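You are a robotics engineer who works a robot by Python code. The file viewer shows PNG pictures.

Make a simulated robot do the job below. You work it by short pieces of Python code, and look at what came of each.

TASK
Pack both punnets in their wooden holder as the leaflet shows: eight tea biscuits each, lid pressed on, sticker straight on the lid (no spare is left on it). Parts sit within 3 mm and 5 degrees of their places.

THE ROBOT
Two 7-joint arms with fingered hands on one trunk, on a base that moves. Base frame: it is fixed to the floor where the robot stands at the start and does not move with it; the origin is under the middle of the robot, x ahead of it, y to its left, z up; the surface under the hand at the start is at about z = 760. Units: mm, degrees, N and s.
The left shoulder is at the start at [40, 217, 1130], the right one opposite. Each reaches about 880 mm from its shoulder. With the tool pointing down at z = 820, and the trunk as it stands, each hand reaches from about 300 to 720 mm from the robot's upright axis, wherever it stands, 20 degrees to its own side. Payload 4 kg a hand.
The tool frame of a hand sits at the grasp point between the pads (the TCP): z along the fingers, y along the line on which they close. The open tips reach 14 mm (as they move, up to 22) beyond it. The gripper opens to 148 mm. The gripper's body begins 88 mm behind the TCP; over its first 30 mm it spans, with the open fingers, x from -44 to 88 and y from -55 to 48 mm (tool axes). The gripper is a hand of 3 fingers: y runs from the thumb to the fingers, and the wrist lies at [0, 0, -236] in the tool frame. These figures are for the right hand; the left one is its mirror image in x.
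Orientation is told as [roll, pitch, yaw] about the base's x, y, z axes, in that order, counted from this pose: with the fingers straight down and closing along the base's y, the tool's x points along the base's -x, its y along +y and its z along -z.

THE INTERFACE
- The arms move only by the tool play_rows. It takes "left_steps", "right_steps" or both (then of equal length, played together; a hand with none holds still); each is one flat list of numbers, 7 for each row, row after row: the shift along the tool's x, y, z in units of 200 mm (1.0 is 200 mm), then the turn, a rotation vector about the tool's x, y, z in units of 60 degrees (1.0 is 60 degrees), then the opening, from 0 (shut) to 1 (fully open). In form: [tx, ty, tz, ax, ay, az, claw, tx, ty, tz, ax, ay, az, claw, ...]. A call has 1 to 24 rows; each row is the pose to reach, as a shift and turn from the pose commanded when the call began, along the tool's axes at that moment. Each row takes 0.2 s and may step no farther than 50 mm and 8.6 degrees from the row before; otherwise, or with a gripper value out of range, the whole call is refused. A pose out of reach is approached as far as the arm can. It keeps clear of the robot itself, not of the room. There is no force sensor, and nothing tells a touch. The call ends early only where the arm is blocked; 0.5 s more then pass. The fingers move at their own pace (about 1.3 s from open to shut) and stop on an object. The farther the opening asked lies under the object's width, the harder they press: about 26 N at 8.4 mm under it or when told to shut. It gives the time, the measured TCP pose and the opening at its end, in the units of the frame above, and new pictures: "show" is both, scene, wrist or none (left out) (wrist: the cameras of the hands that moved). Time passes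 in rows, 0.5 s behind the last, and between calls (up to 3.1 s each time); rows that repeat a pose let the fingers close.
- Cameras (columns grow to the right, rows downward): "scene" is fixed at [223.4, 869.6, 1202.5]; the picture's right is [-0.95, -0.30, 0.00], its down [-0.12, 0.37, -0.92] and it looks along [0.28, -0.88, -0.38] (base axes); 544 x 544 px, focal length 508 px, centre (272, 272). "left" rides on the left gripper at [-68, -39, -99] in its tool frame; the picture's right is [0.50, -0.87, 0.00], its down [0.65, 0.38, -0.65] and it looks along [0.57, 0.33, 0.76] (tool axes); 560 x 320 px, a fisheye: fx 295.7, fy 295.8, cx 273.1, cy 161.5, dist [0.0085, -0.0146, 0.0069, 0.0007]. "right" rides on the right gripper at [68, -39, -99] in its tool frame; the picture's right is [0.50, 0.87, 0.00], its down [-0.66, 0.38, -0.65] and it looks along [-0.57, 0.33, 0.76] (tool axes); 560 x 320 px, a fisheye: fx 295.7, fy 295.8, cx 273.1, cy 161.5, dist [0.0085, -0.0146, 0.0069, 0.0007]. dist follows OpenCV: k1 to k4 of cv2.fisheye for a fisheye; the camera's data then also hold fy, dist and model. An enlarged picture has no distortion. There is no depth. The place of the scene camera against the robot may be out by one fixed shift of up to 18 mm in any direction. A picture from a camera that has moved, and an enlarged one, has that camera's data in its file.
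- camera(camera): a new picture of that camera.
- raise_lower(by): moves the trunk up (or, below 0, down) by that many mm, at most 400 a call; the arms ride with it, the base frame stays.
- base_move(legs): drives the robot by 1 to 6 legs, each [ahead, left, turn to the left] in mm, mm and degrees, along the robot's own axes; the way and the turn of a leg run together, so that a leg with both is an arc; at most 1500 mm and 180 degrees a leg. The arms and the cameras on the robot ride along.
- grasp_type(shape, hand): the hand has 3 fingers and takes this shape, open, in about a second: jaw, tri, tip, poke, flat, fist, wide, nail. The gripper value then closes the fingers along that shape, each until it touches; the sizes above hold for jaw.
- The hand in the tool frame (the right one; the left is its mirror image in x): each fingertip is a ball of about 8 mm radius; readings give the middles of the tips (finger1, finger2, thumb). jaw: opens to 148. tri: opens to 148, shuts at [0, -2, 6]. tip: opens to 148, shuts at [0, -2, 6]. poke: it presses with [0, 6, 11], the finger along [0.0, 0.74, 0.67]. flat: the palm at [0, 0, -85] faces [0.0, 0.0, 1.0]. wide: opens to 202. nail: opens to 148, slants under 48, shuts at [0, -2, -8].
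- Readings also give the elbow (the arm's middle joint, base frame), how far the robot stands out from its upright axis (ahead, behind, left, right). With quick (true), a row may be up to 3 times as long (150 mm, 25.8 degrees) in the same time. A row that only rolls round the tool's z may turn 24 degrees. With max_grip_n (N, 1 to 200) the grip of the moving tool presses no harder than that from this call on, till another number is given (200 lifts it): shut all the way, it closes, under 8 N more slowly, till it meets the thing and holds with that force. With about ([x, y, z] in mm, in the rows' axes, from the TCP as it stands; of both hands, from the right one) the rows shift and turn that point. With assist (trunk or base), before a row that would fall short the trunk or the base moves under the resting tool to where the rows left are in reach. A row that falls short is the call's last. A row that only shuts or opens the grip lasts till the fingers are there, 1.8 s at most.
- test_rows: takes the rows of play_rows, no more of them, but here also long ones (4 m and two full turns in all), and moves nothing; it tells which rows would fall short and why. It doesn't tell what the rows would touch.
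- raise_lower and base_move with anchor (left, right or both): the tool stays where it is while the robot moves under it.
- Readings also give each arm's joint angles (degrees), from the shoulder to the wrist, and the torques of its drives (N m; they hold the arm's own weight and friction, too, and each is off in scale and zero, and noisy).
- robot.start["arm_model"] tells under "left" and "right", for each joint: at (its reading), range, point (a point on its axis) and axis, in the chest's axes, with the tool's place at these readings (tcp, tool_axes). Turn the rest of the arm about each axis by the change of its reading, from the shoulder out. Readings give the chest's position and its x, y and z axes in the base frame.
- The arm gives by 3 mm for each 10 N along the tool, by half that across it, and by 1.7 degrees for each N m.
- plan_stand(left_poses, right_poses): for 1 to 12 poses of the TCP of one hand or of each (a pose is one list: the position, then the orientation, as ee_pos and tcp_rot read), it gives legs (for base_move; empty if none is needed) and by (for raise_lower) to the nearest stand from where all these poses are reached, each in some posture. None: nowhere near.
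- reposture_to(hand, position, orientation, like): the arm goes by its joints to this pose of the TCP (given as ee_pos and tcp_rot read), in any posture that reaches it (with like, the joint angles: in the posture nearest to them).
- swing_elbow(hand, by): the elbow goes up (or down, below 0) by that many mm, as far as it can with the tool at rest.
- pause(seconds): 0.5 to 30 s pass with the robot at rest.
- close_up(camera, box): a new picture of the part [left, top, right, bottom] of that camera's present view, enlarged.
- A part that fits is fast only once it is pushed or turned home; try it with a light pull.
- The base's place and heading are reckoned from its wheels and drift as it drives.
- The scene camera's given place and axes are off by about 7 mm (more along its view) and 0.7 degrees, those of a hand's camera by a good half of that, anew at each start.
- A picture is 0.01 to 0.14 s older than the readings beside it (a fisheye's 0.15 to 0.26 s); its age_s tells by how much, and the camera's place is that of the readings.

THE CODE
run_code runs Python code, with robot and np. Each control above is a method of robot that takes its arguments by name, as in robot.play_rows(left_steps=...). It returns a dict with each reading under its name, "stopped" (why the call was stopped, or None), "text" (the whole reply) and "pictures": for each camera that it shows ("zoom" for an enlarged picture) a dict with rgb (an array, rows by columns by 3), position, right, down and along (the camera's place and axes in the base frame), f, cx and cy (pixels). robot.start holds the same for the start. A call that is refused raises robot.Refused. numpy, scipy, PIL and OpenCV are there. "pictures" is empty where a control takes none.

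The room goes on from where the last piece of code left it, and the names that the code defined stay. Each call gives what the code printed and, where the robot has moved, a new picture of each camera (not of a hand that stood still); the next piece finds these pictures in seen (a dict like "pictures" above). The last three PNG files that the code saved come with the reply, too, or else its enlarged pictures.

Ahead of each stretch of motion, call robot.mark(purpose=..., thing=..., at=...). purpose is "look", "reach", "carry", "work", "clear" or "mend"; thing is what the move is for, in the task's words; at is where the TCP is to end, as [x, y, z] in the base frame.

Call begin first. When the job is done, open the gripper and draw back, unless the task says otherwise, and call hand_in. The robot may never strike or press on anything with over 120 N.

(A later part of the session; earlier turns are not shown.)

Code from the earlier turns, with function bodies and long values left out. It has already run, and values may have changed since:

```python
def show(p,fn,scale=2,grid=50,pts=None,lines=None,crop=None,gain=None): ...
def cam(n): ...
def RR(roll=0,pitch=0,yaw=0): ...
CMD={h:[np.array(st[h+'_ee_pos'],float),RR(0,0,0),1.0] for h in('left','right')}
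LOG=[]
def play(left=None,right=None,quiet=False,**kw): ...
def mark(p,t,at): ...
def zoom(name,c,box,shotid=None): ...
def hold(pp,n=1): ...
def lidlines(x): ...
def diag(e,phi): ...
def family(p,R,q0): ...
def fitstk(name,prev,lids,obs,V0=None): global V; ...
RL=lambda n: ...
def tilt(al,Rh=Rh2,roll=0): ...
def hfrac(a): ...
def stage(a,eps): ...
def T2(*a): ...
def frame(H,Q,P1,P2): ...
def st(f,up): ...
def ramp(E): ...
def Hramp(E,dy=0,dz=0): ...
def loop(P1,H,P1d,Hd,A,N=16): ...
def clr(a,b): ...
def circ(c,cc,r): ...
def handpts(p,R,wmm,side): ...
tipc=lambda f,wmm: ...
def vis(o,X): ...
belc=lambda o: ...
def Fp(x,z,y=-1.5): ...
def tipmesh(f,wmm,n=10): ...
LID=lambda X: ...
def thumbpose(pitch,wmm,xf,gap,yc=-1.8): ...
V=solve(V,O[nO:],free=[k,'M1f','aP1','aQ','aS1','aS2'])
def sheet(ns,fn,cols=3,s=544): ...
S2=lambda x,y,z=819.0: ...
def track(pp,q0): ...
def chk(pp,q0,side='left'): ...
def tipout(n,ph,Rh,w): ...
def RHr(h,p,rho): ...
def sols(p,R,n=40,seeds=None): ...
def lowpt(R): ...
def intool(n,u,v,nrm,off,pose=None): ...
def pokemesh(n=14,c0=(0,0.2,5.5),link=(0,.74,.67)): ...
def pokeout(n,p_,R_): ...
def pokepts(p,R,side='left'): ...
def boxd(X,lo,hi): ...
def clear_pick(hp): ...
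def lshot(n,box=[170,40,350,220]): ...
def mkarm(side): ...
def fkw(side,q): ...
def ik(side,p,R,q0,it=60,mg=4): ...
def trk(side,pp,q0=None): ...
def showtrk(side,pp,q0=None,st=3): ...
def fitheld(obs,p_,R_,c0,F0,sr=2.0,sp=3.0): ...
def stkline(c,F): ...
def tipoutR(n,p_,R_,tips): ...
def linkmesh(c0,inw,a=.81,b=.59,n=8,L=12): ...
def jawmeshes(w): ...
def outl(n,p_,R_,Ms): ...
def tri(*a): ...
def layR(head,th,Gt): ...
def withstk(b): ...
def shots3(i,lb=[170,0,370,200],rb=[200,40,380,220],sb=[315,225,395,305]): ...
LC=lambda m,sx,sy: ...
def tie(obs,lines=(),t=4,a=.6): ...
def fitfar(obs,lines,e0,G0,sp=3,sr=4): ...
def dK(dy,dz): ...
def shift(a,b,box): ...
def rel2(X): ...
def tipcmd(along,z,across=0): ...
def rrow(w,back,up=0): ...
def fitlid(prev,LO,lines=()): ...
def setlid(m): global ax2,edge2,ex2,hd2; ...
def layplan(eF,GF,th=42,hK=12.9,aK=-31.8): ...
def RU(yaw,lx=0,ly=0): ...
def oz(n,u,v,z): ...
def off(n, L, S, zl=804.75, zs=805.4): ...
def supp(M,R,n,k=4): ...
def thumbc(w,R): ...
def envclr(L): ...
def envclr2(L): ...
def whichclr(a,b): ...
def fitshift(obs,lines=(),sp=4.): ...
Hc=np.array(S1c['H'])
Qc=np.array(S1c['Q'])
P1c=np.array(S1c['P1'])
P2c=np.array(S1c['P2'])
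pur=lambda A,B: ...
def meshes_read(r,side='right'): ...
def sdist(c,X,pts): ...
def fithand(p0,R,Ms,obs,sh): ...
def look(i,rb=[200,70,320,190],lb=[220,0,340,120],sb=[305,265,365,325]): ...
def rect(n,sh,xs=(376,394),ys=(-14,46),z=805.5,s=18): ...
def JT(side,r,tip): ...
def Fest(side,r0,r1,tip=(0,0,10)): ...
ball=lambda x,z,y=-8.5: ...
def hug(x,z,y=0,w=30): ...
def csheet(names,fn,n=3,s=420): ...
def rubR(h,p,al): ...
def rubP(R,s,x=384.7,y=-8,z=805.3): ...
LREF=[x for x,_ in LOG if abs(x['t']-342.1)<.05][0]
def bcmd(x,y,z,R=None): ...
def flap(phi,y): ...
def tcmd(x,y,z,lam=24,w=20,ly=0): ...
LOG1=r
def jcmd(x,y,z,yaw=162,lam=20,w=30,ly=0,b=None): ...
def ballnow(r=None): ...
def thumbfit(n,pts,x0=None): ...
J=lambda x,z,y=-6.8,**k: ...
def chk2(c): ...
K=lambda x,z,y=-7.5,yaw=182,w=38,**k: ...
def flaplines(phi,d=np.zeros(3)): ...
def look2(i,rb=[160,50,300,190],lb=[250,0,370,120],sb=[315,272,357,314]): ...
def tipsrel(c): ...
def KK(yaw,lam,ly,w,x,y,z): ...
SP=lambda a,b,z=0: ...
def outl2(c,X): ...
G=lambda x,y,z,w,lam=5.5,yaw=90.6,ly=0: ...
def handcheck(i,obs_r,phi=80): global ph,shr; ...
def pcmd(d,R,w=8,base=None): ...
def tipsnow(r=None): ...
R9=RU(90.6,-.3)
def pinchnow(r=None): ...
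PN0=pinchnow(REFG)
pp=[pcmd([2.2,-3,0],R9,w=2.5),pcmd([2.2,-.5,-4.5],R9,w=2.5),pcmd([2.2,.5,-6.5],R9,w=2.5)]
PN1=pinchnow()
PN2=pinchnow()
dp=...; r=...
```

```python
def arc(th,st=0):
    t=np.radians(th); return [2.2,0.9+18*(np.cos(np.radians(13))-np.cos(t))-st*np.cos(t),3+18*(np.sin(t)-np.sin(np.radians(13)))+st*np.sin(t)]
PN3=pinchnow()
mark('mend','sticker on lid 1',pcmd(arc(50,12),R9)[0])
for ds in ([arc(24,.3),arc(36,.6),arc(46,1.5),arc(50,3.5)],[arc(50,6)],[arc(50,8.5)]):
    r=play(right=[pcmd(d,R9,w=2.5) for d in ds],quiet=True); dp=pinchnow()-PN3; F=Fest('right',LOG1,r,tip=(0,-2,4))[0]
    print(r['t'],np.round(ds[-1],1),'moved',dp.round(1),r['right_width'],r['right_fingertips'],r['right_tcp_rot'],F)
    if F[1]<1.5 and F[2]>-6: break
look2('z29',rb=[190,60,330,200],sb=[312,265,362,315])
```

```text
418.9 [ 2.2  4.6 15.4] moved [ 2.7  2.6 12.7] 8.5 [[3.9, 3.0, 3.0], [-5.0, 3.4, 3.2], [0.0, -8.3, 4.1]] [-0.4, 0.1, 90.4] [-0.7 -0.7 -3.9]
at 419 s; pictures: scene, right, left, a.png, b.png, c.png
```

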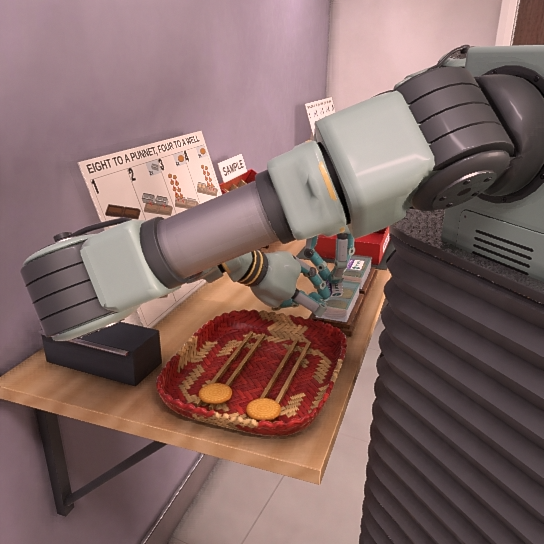

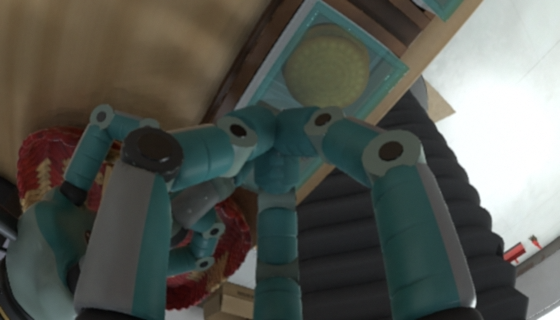

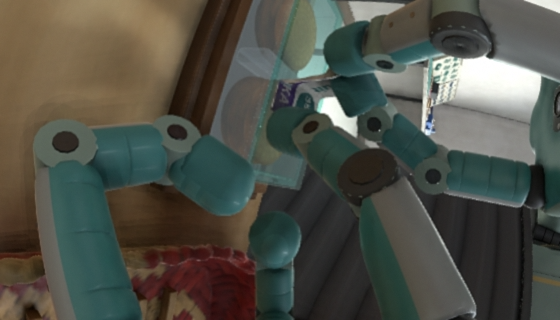

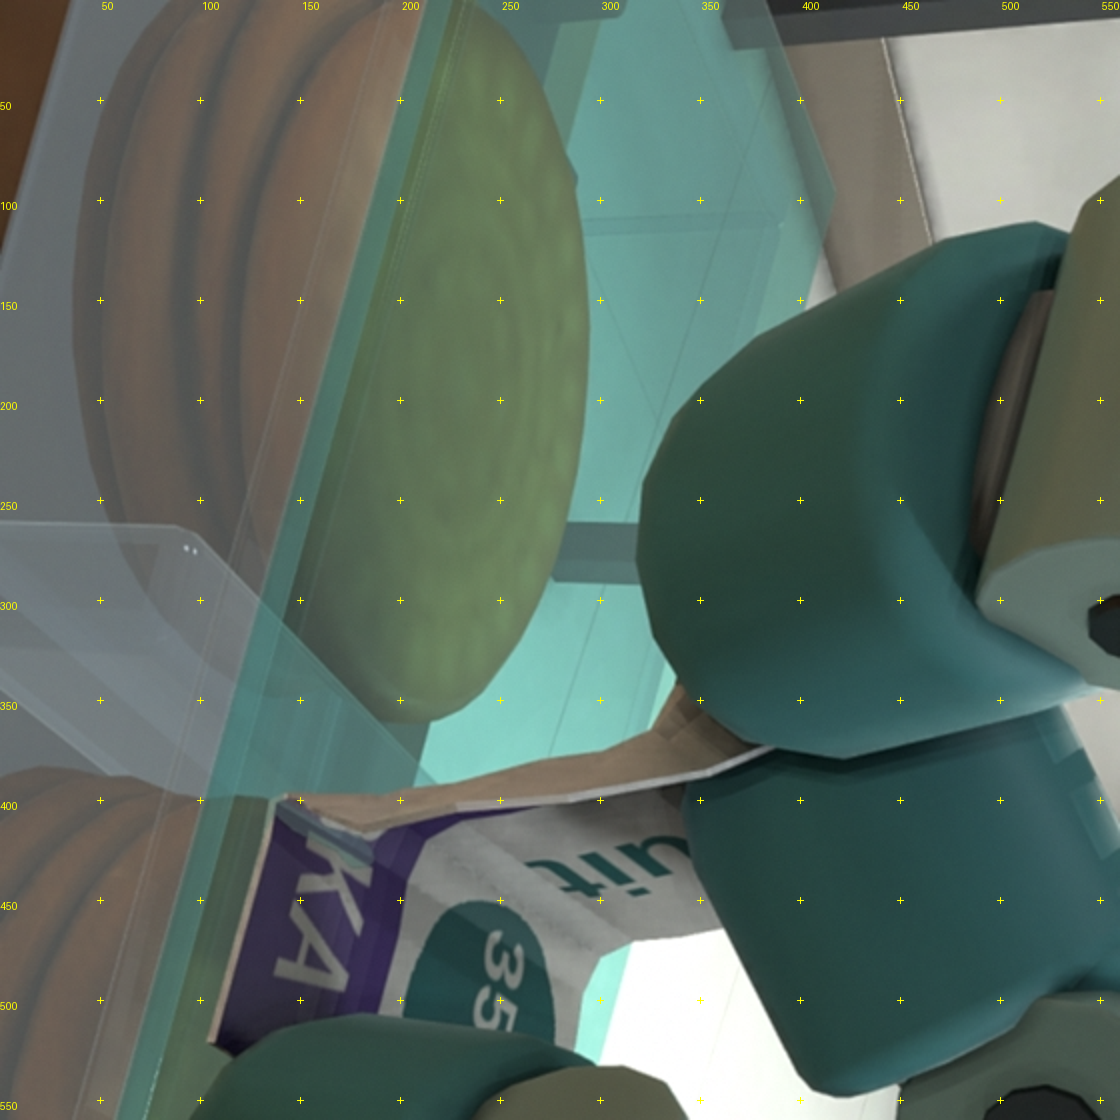

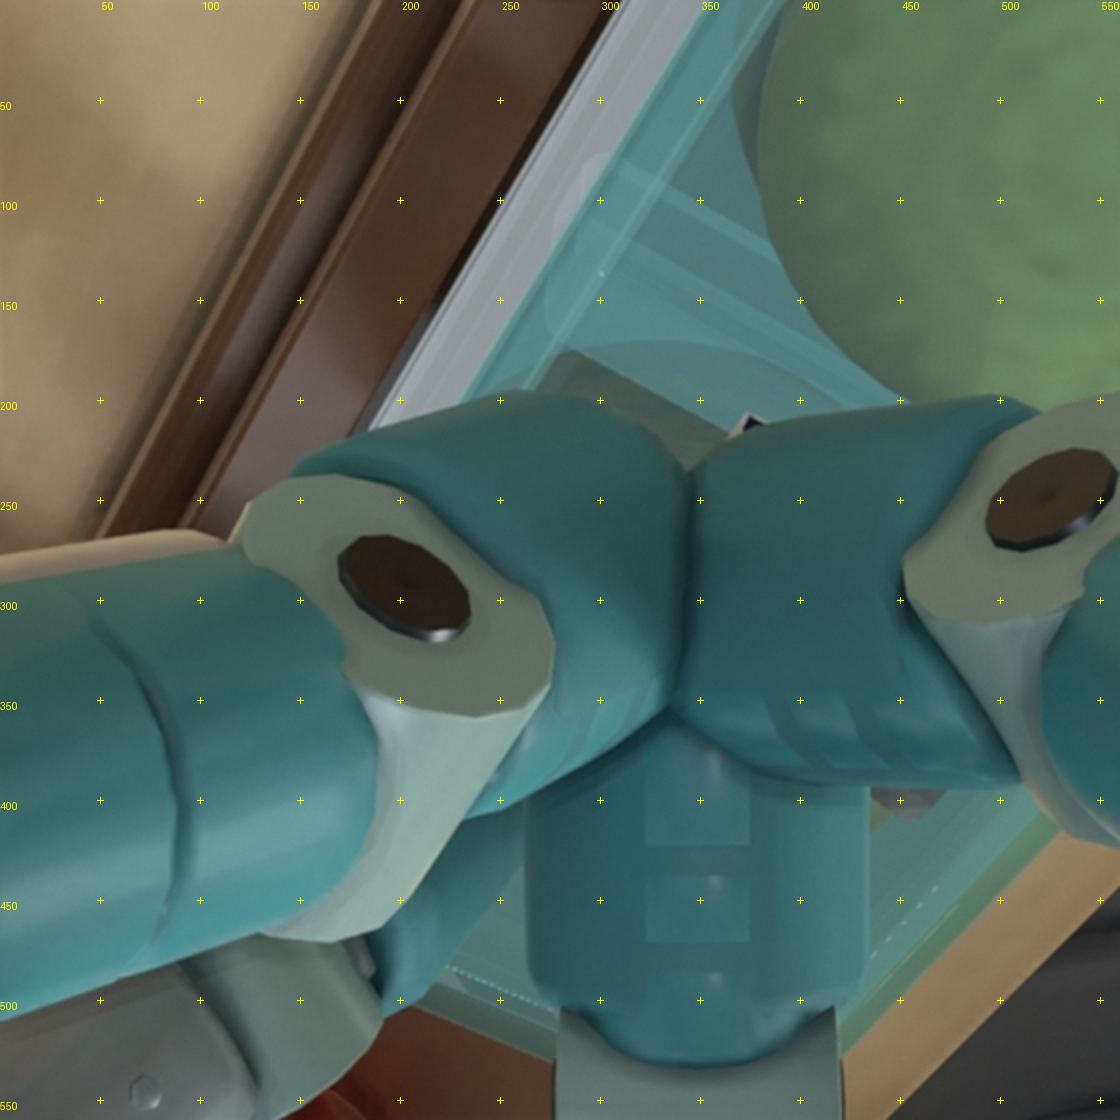

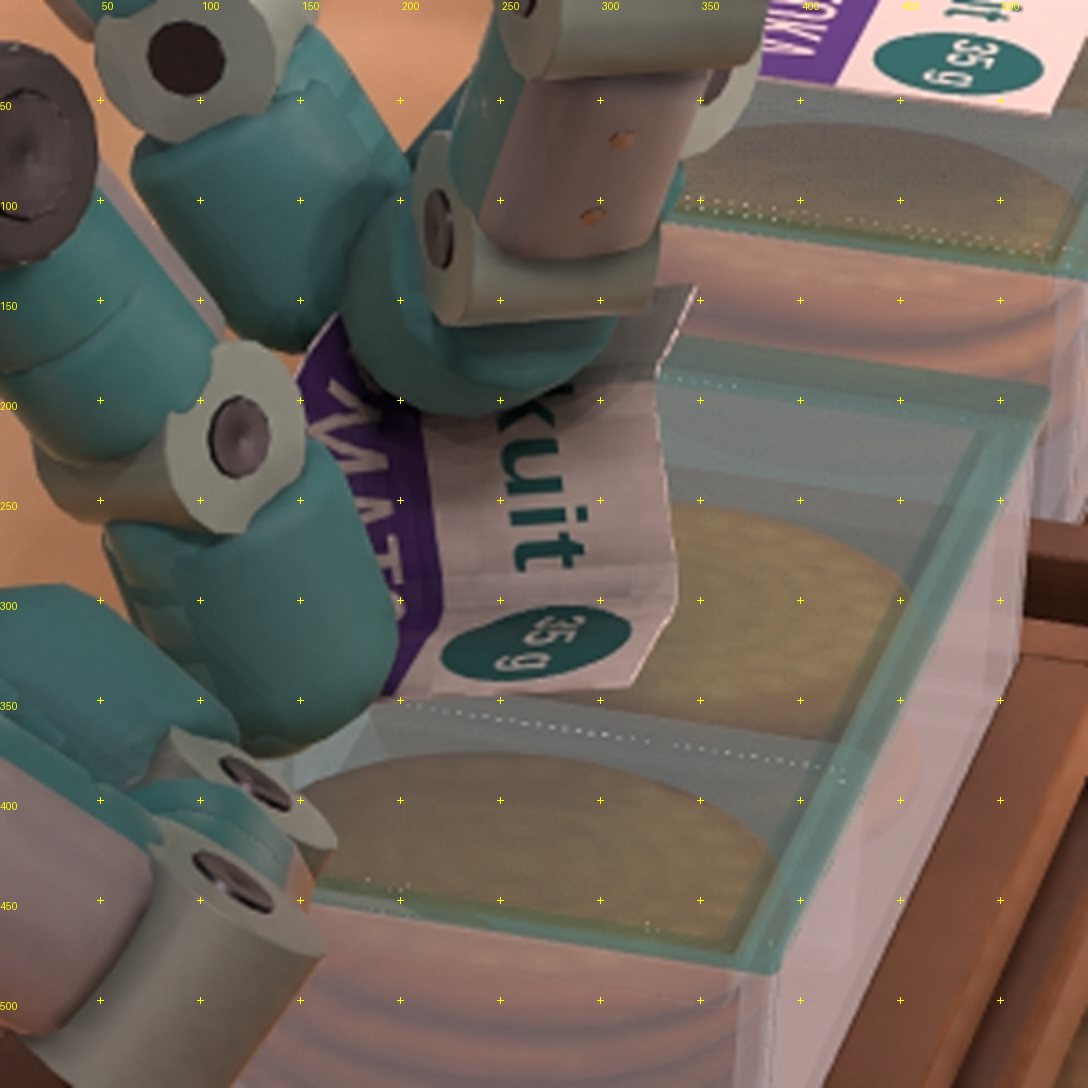

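```python
for r,c in LOG[-4:]:
    R=RR(*r['left_tcp_rot']); print(r['t'],r['left_ee_pos'],r['left_tcp_rot'],r['left_fingertips'][2],(np.array(r['left_ee_pos'])+R@np.array(r['left_fingertips'][2])).round(1),Fest('left',LREF,r)[0])
zoom('sz30','scene',[318,280,348,310]); zoom('lz30','left',[255,65,335,145])
orig=[np.array([Hc,Qc,P1c,P2c,Hc]),np.array([SP(12,0),SP(12,54.3)]),np.array([SP(0,36.2),SP(36.2,36.2)])]
show(cam('sz30'),'a.png',scale=2,grid=50,lines=orig+lidlines(V['M1f'])[:1]); show(cam('lz30'),'b.png',scale=2,grid=50,lines=orig+lidlines(V['M1f'])[:1])
```

```text
415.1 [385.0, 50.8, 815.5] [-57.3, 16.6, -31.5] [0.2, -0.2, 4.7] [382.1  47.8 813.3] [ 4.3 18.5 33.1]
415.8 [385.0, 50.8, 815.5] [-57.3, 16.6, -31.5] [0.2, 0.7, 5.0] [382.   48.1 812.4] [ 4.3 18.5 33.2]
416.6 [385.2, 51.2, 815.1] [-57.4, 16.5, -31.3] [0.5, -0.2, 5.4] [381.7  47.9 812.6] [ 4.5 17.1 32.3]
418.9 [384.4, 47.8, 813.1] [-57.7, 16.5, -31.4] [0.2, -4.2, 8.3] [379.2  40.1 812.3] [ 2.5  5.2 25.3]
at 419 s; pictures: a.png, b.png
```

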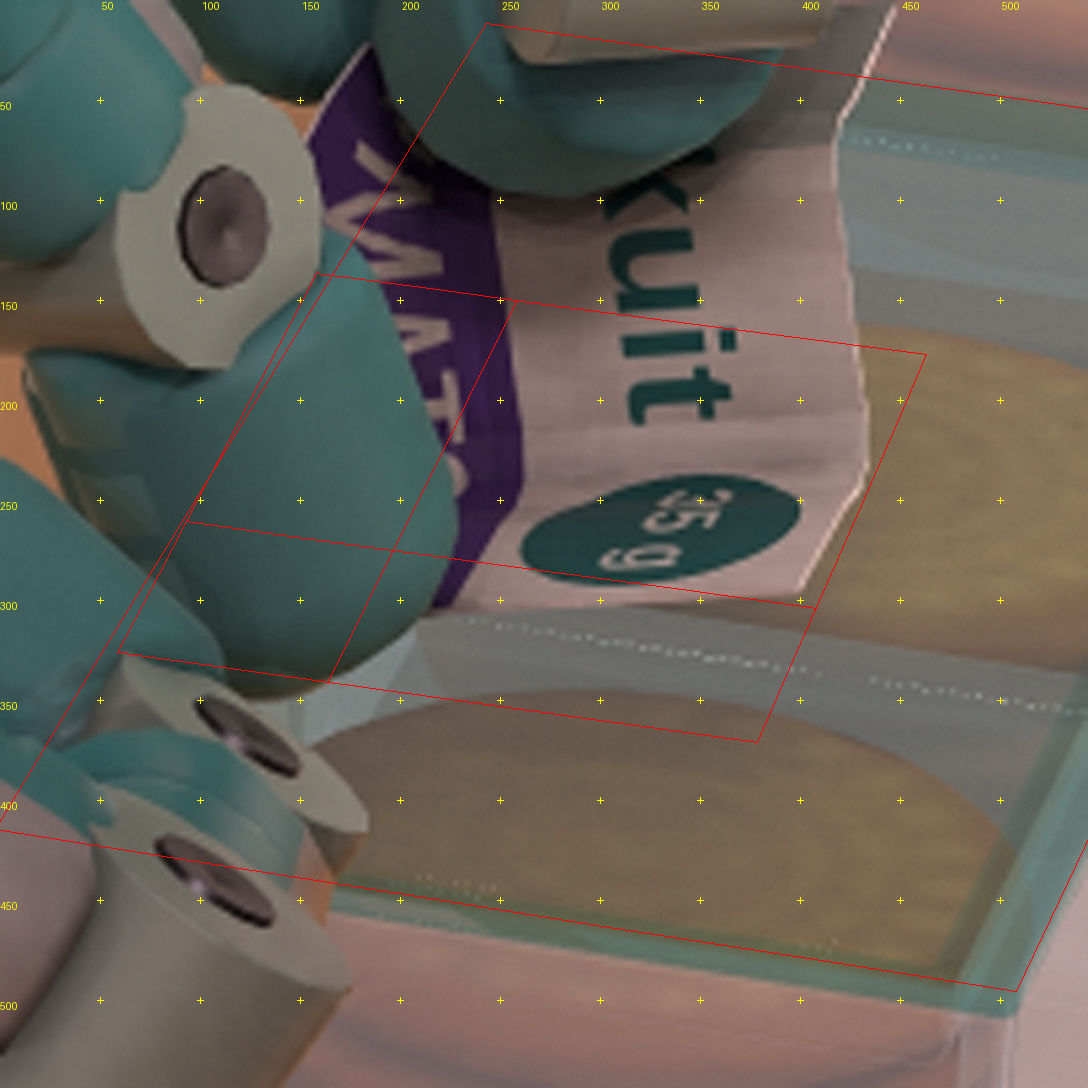

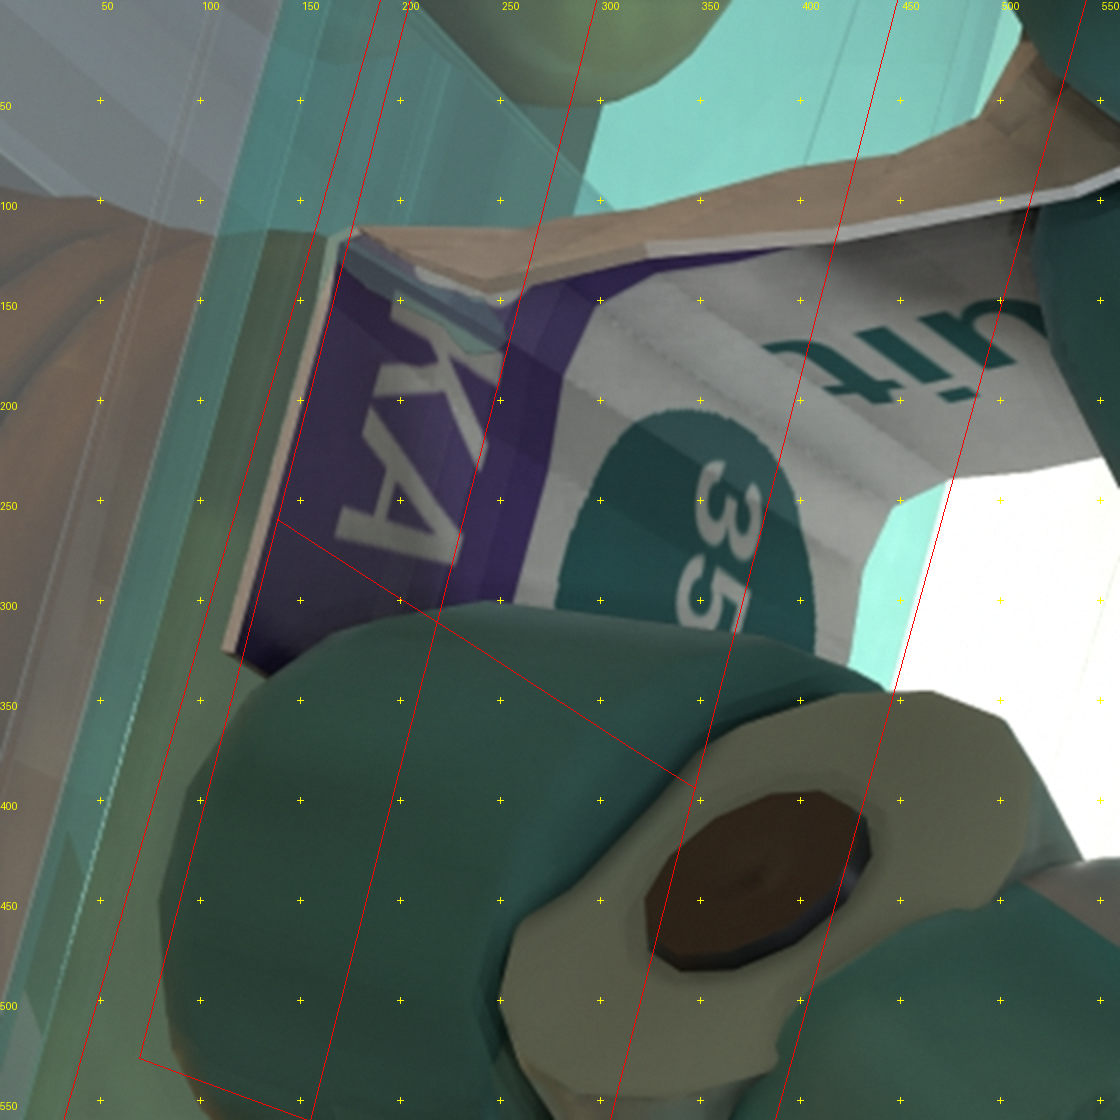

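```python
PN4=pinchnow()
mark('mend','sticker on lid 1',pcmd([2.2,0,23],R9)[0])
for ds in ([[2.2,3.4,17.6],[2.2,2,19.8]],[[2.2,.5,22]]):
    r=play(right=[pcmd(d,R9,w=2.5) for d in ds],quiet=True); dp=pinchnow()-PN4; F=Fest('right',LOG1,r,tip=(0,-2,4))[0]
    print(r['t'],np.round(ds[-1],1),'moved',dp.round(1),r['right_width'],r['right_fingertips'],r['right_tcp_rot'],F)
    if F[2]>-6.5: break
look2('z31',rb=[190,60,330,200],sb=[312,262,362,312],lb=[250,20,370,140])
```

```text
420.0 [ 2.2  2.  19.8] moved [ 0.4 -2.9  4. ] 8.5 [[3.9, 3.0, 3.0], [-5.0, 3.4, 3.2], [0.0, -8.3, 4.1]] [-0.4, 0.1, 90.4] [-0.8 -1.2 -4.4]
at 420 s; pictures: scene, right, a.png, b.png, c.png
```

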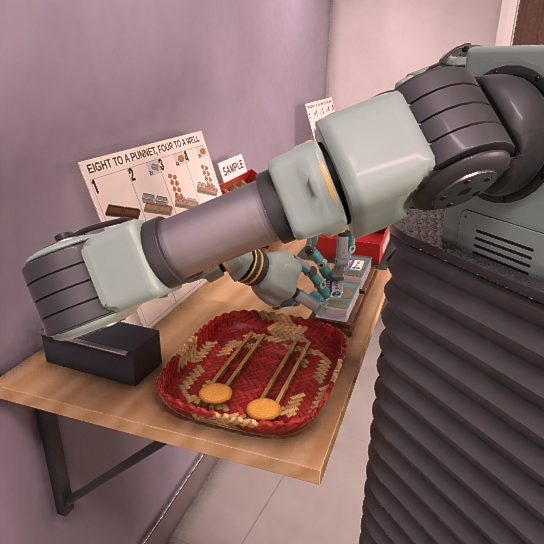

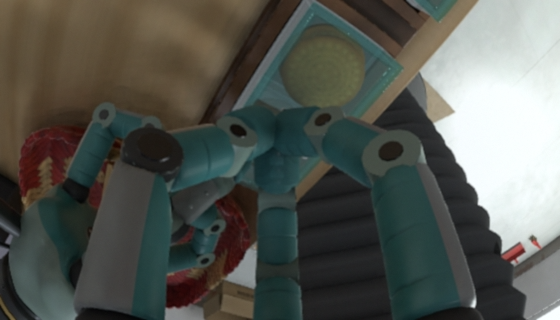

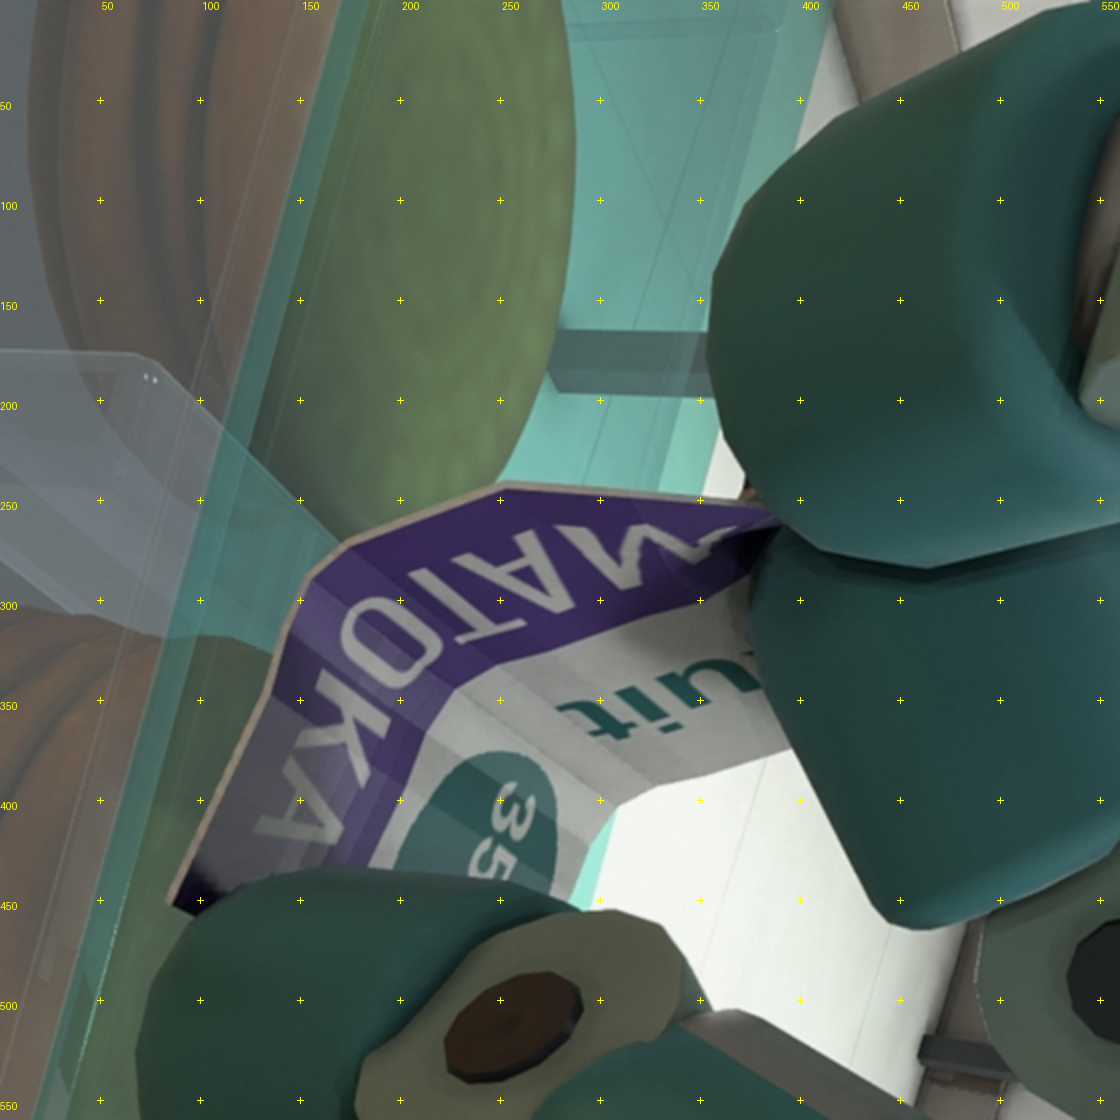

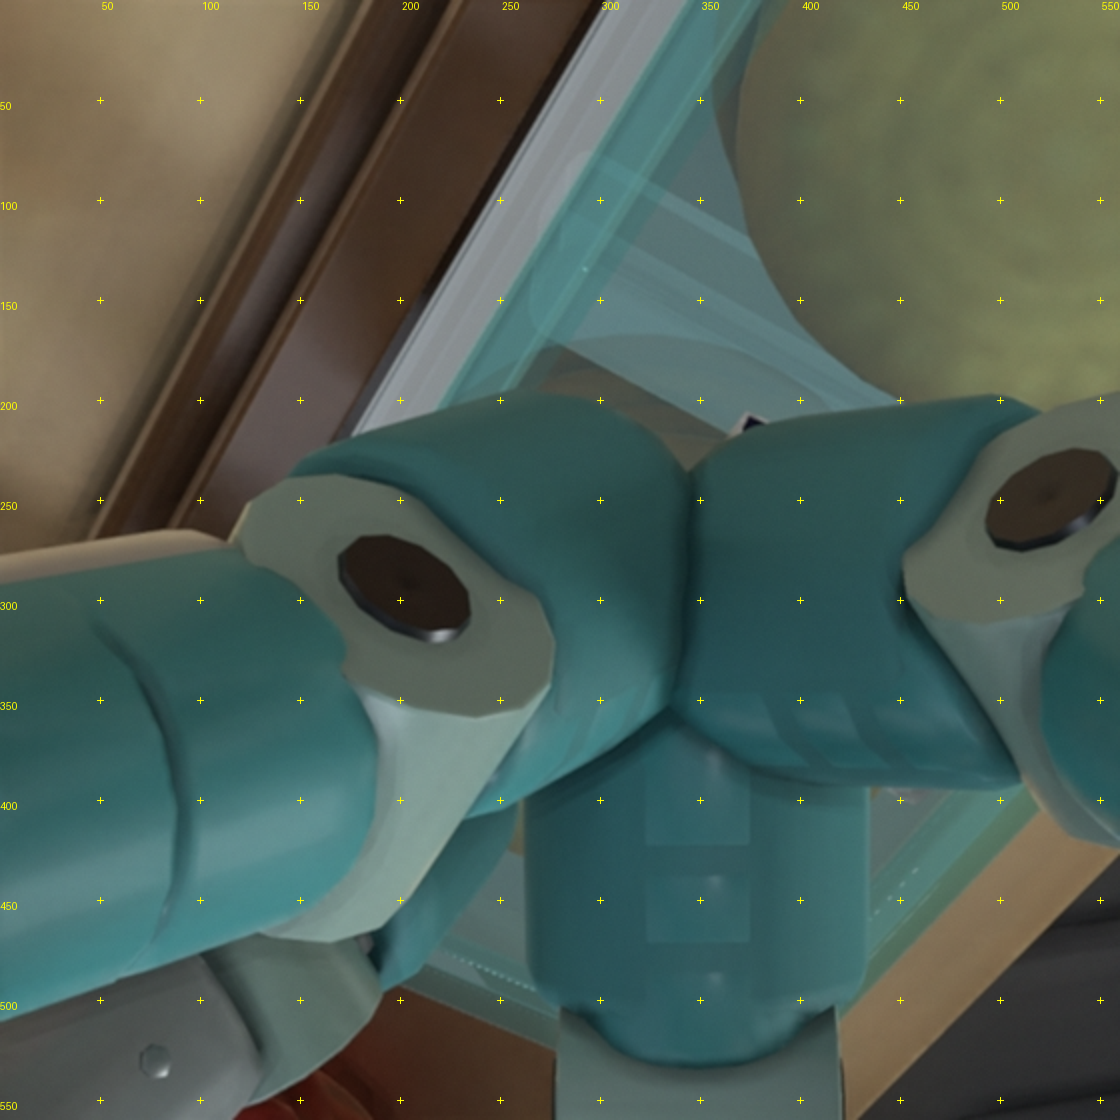

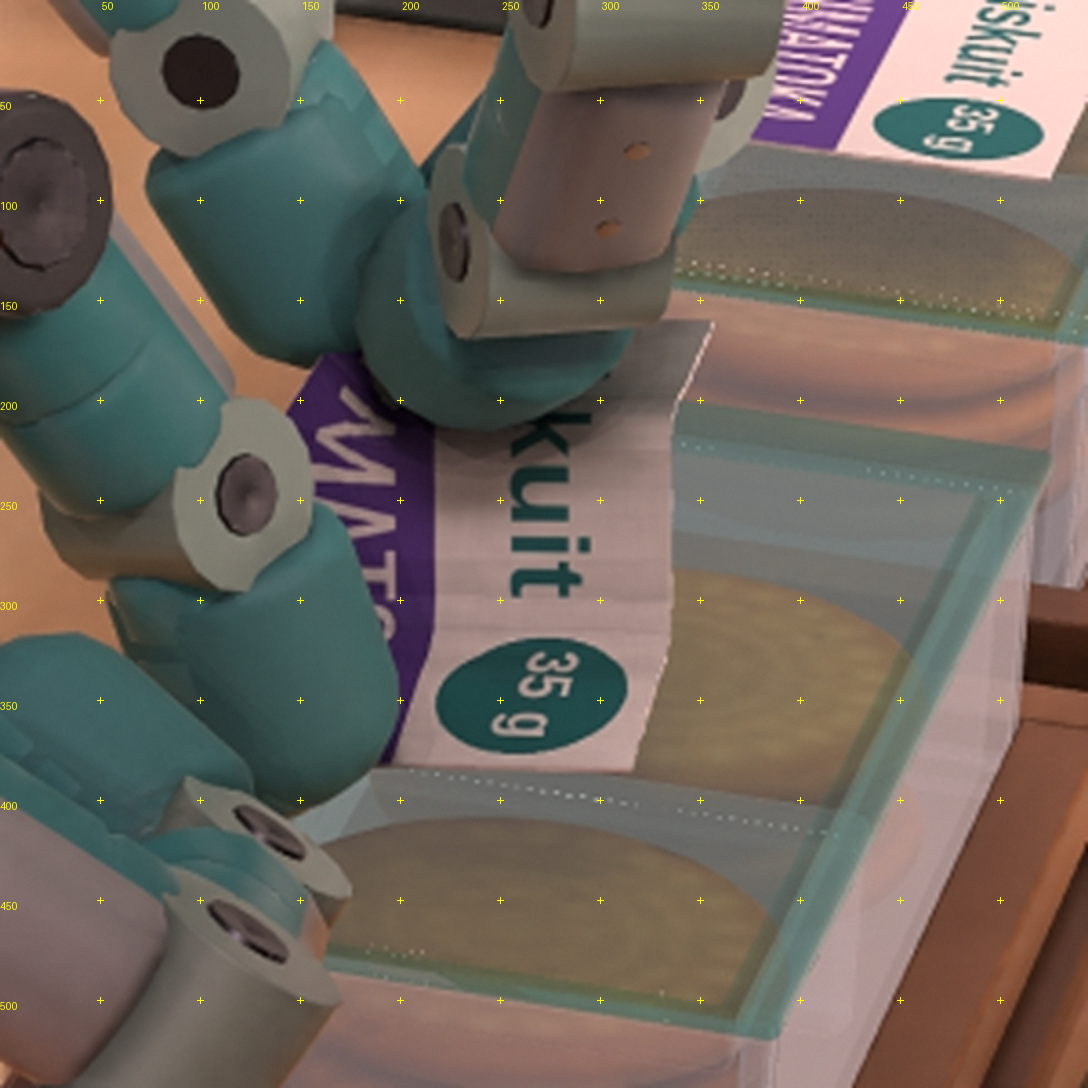

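```python
RLc=CMD['left'][1]
Lp_=[([383.2,48,803.5],RLc,0),([384,50.5,808],RLc,0),([385,53,814],RLc,0),([388,59,823],RLc,0),([394,69,833],RLc,0),([399,77,839],RLc,0),([400,79,840],RLc,0)]
Rp_=[pcmd(d,R9,w=2.5) for d in ([2,0,22],[1.5,-3,25.5],[0,-5.5,28.5],[-2,-7,31],[-4,-8,32.5],[-5.5,-8.5,33],[-6,-8.5,33])]
print([round(clr(pokepts(np.array(a[0]),a[1]),handpts(b[0],b[1],8,'right')),1) for a,b in zip(Lp_,Rp_)],[round(envclr2(pokepts(np.array(a[0]),a[1])),1) for a in Lp_])
mark('mend','sticker on lid 1',Rp_[-1][0])
r=play(left=hold(Lp_,2),right=hold(Rp_,2))
look2('z32',rb=[190,40,350,200],sb=[312,255,367,310],lb=[200,0,380,180])
```

```text
[np.float64(23.0), np.float64(27.3), np.float64(30.9), np.float64(36.7), np.float64(47.0), np.float64(55.7), np.float64(57.8)] [np.float64(-10.5), np.float64(-10.5), np.float64(-5.2), np.float64(3.8), np.float64(11.1), np.float64(6.5), np.float64(5.7)]
left t 422.7 pos [399.6, 79.1, 839.8] err [-0.4  0.1 -0.2] rot [-56.4, 17.0, -31.2] w 0.0 tips [[-17.0, 9.0, -32.8], [16.1, 9.3, -32.6], [-0.6, 0.2, 6.3]] q [44.8, 66.2, -67.6, 119.5, -77.3, 47.7, -55.4] elb [531.3, 502.3, 1017.0]
right t 422.7 pos [364.9, -11.6, 855.4] err [-1.06 -2.67 -0.73] rot [-0.2, 0.0, 90.4] w 8.5 tips [[3.9, 3.0, 3.0], [-5.0, 3.4, 3.2], [0.0, -8.3, 4.1]] q [99.9, 3.4, -109.8, 102.1, -107.8, 81.7, 27.8] elb [171.8, -192.7, 1181.0]
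at 423 s; pictures: scene, right, left, a.png, b.png, c.png
```

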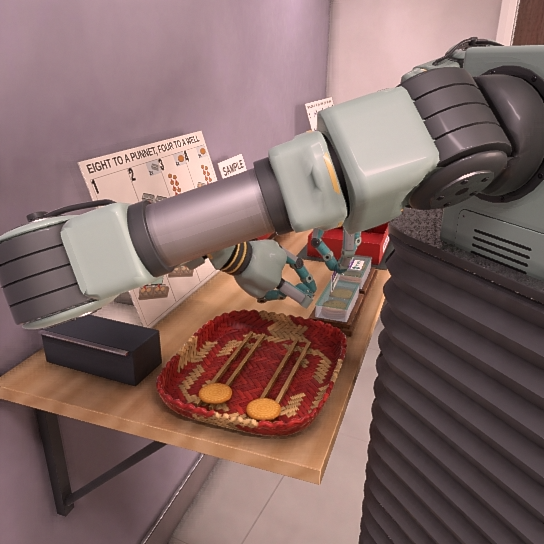

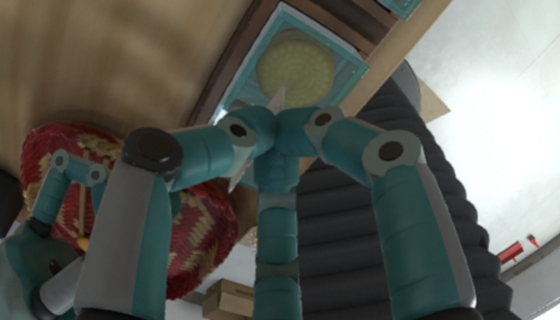

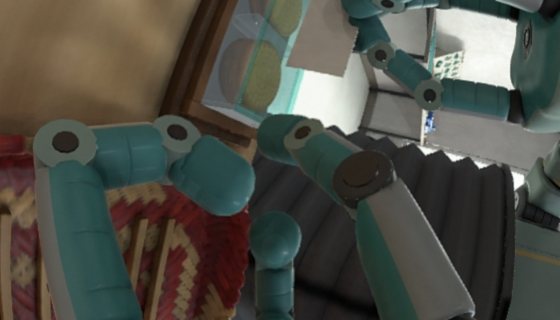

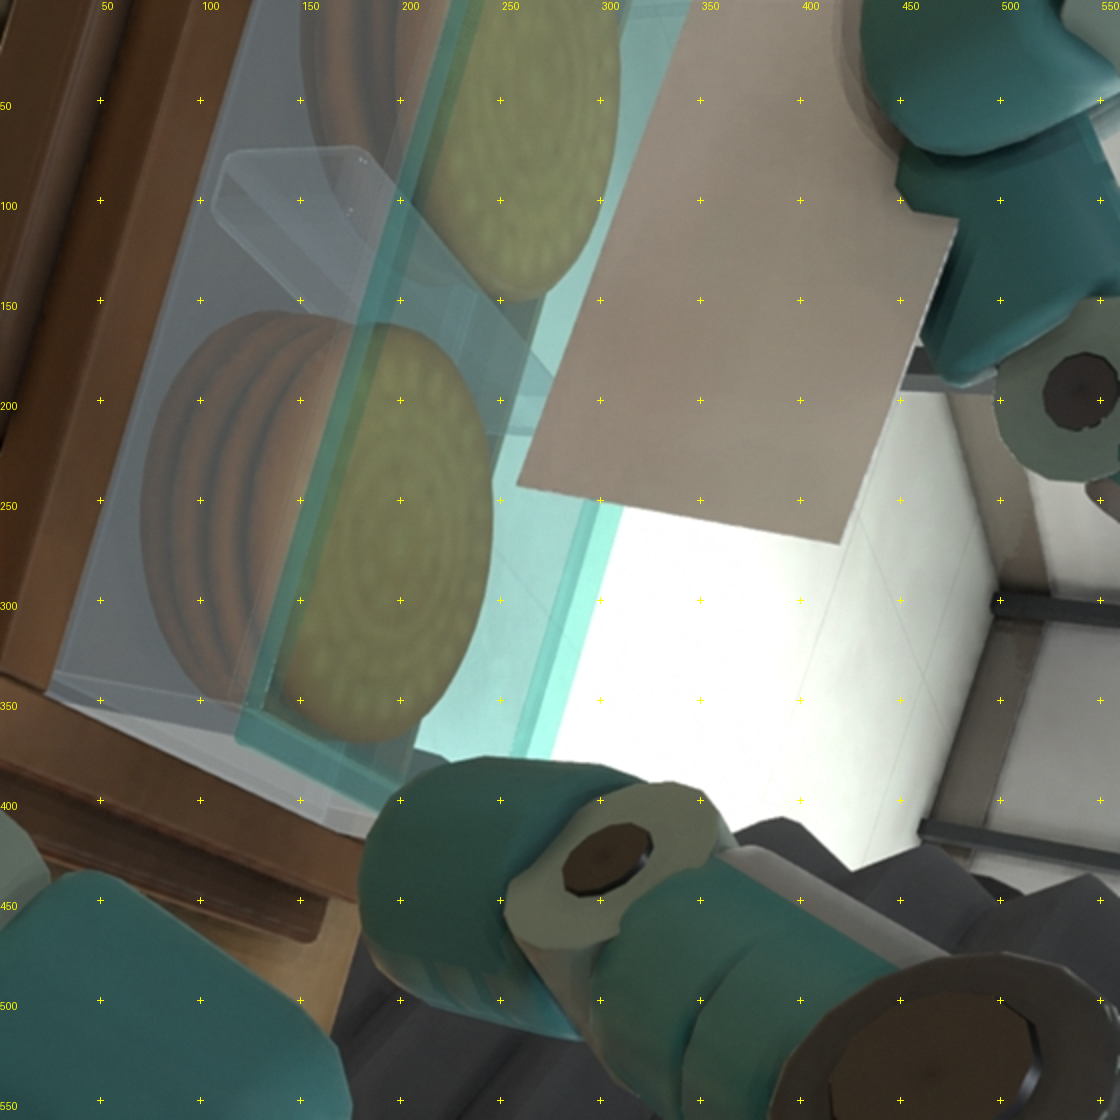

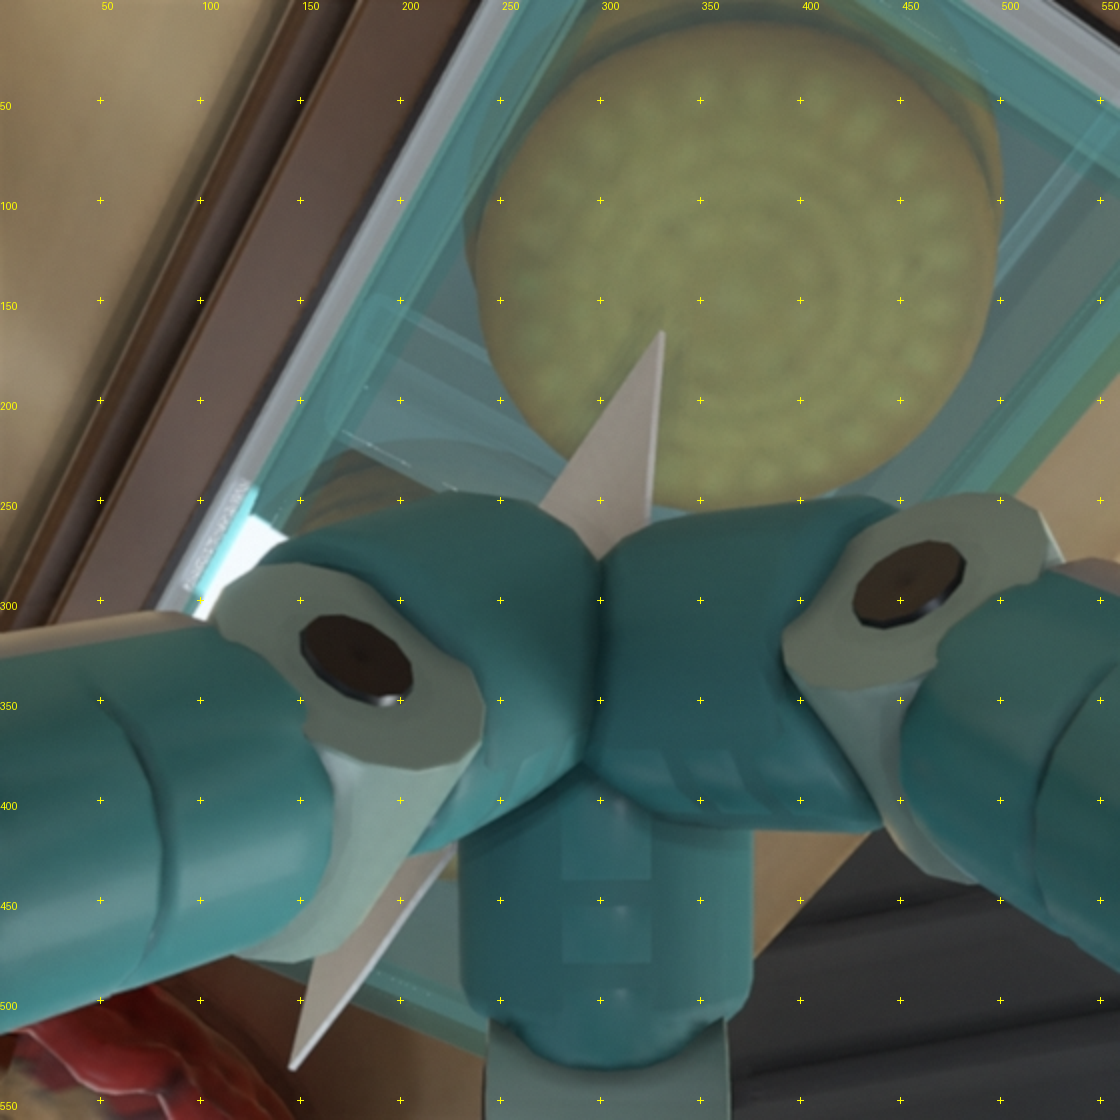

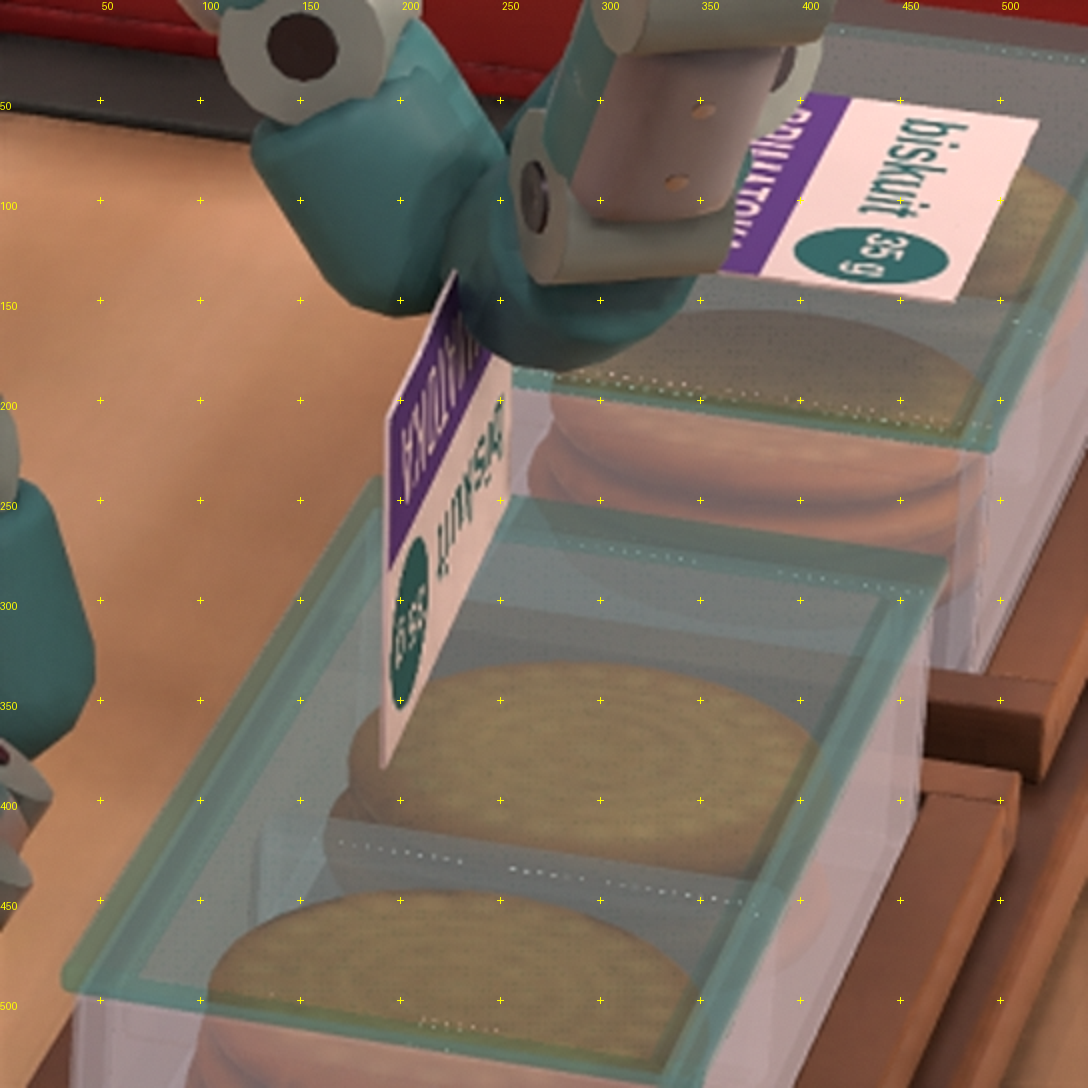

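```python
zoom('rz33','right',[170,0,380,210]); zoom('sz33','scene',[308,258,368,318]); zoom('lz33','left',[200,0,380,150])
for n,fn in zip('rsl',['a.png','b.png','c.png']): show(cam(n+'z33'),fn,scale=2,grid=50,lines=lidlines(V['M1f'])[:1])
```

```text
at 423 s; pictures: a.png, b.png, c.png
```

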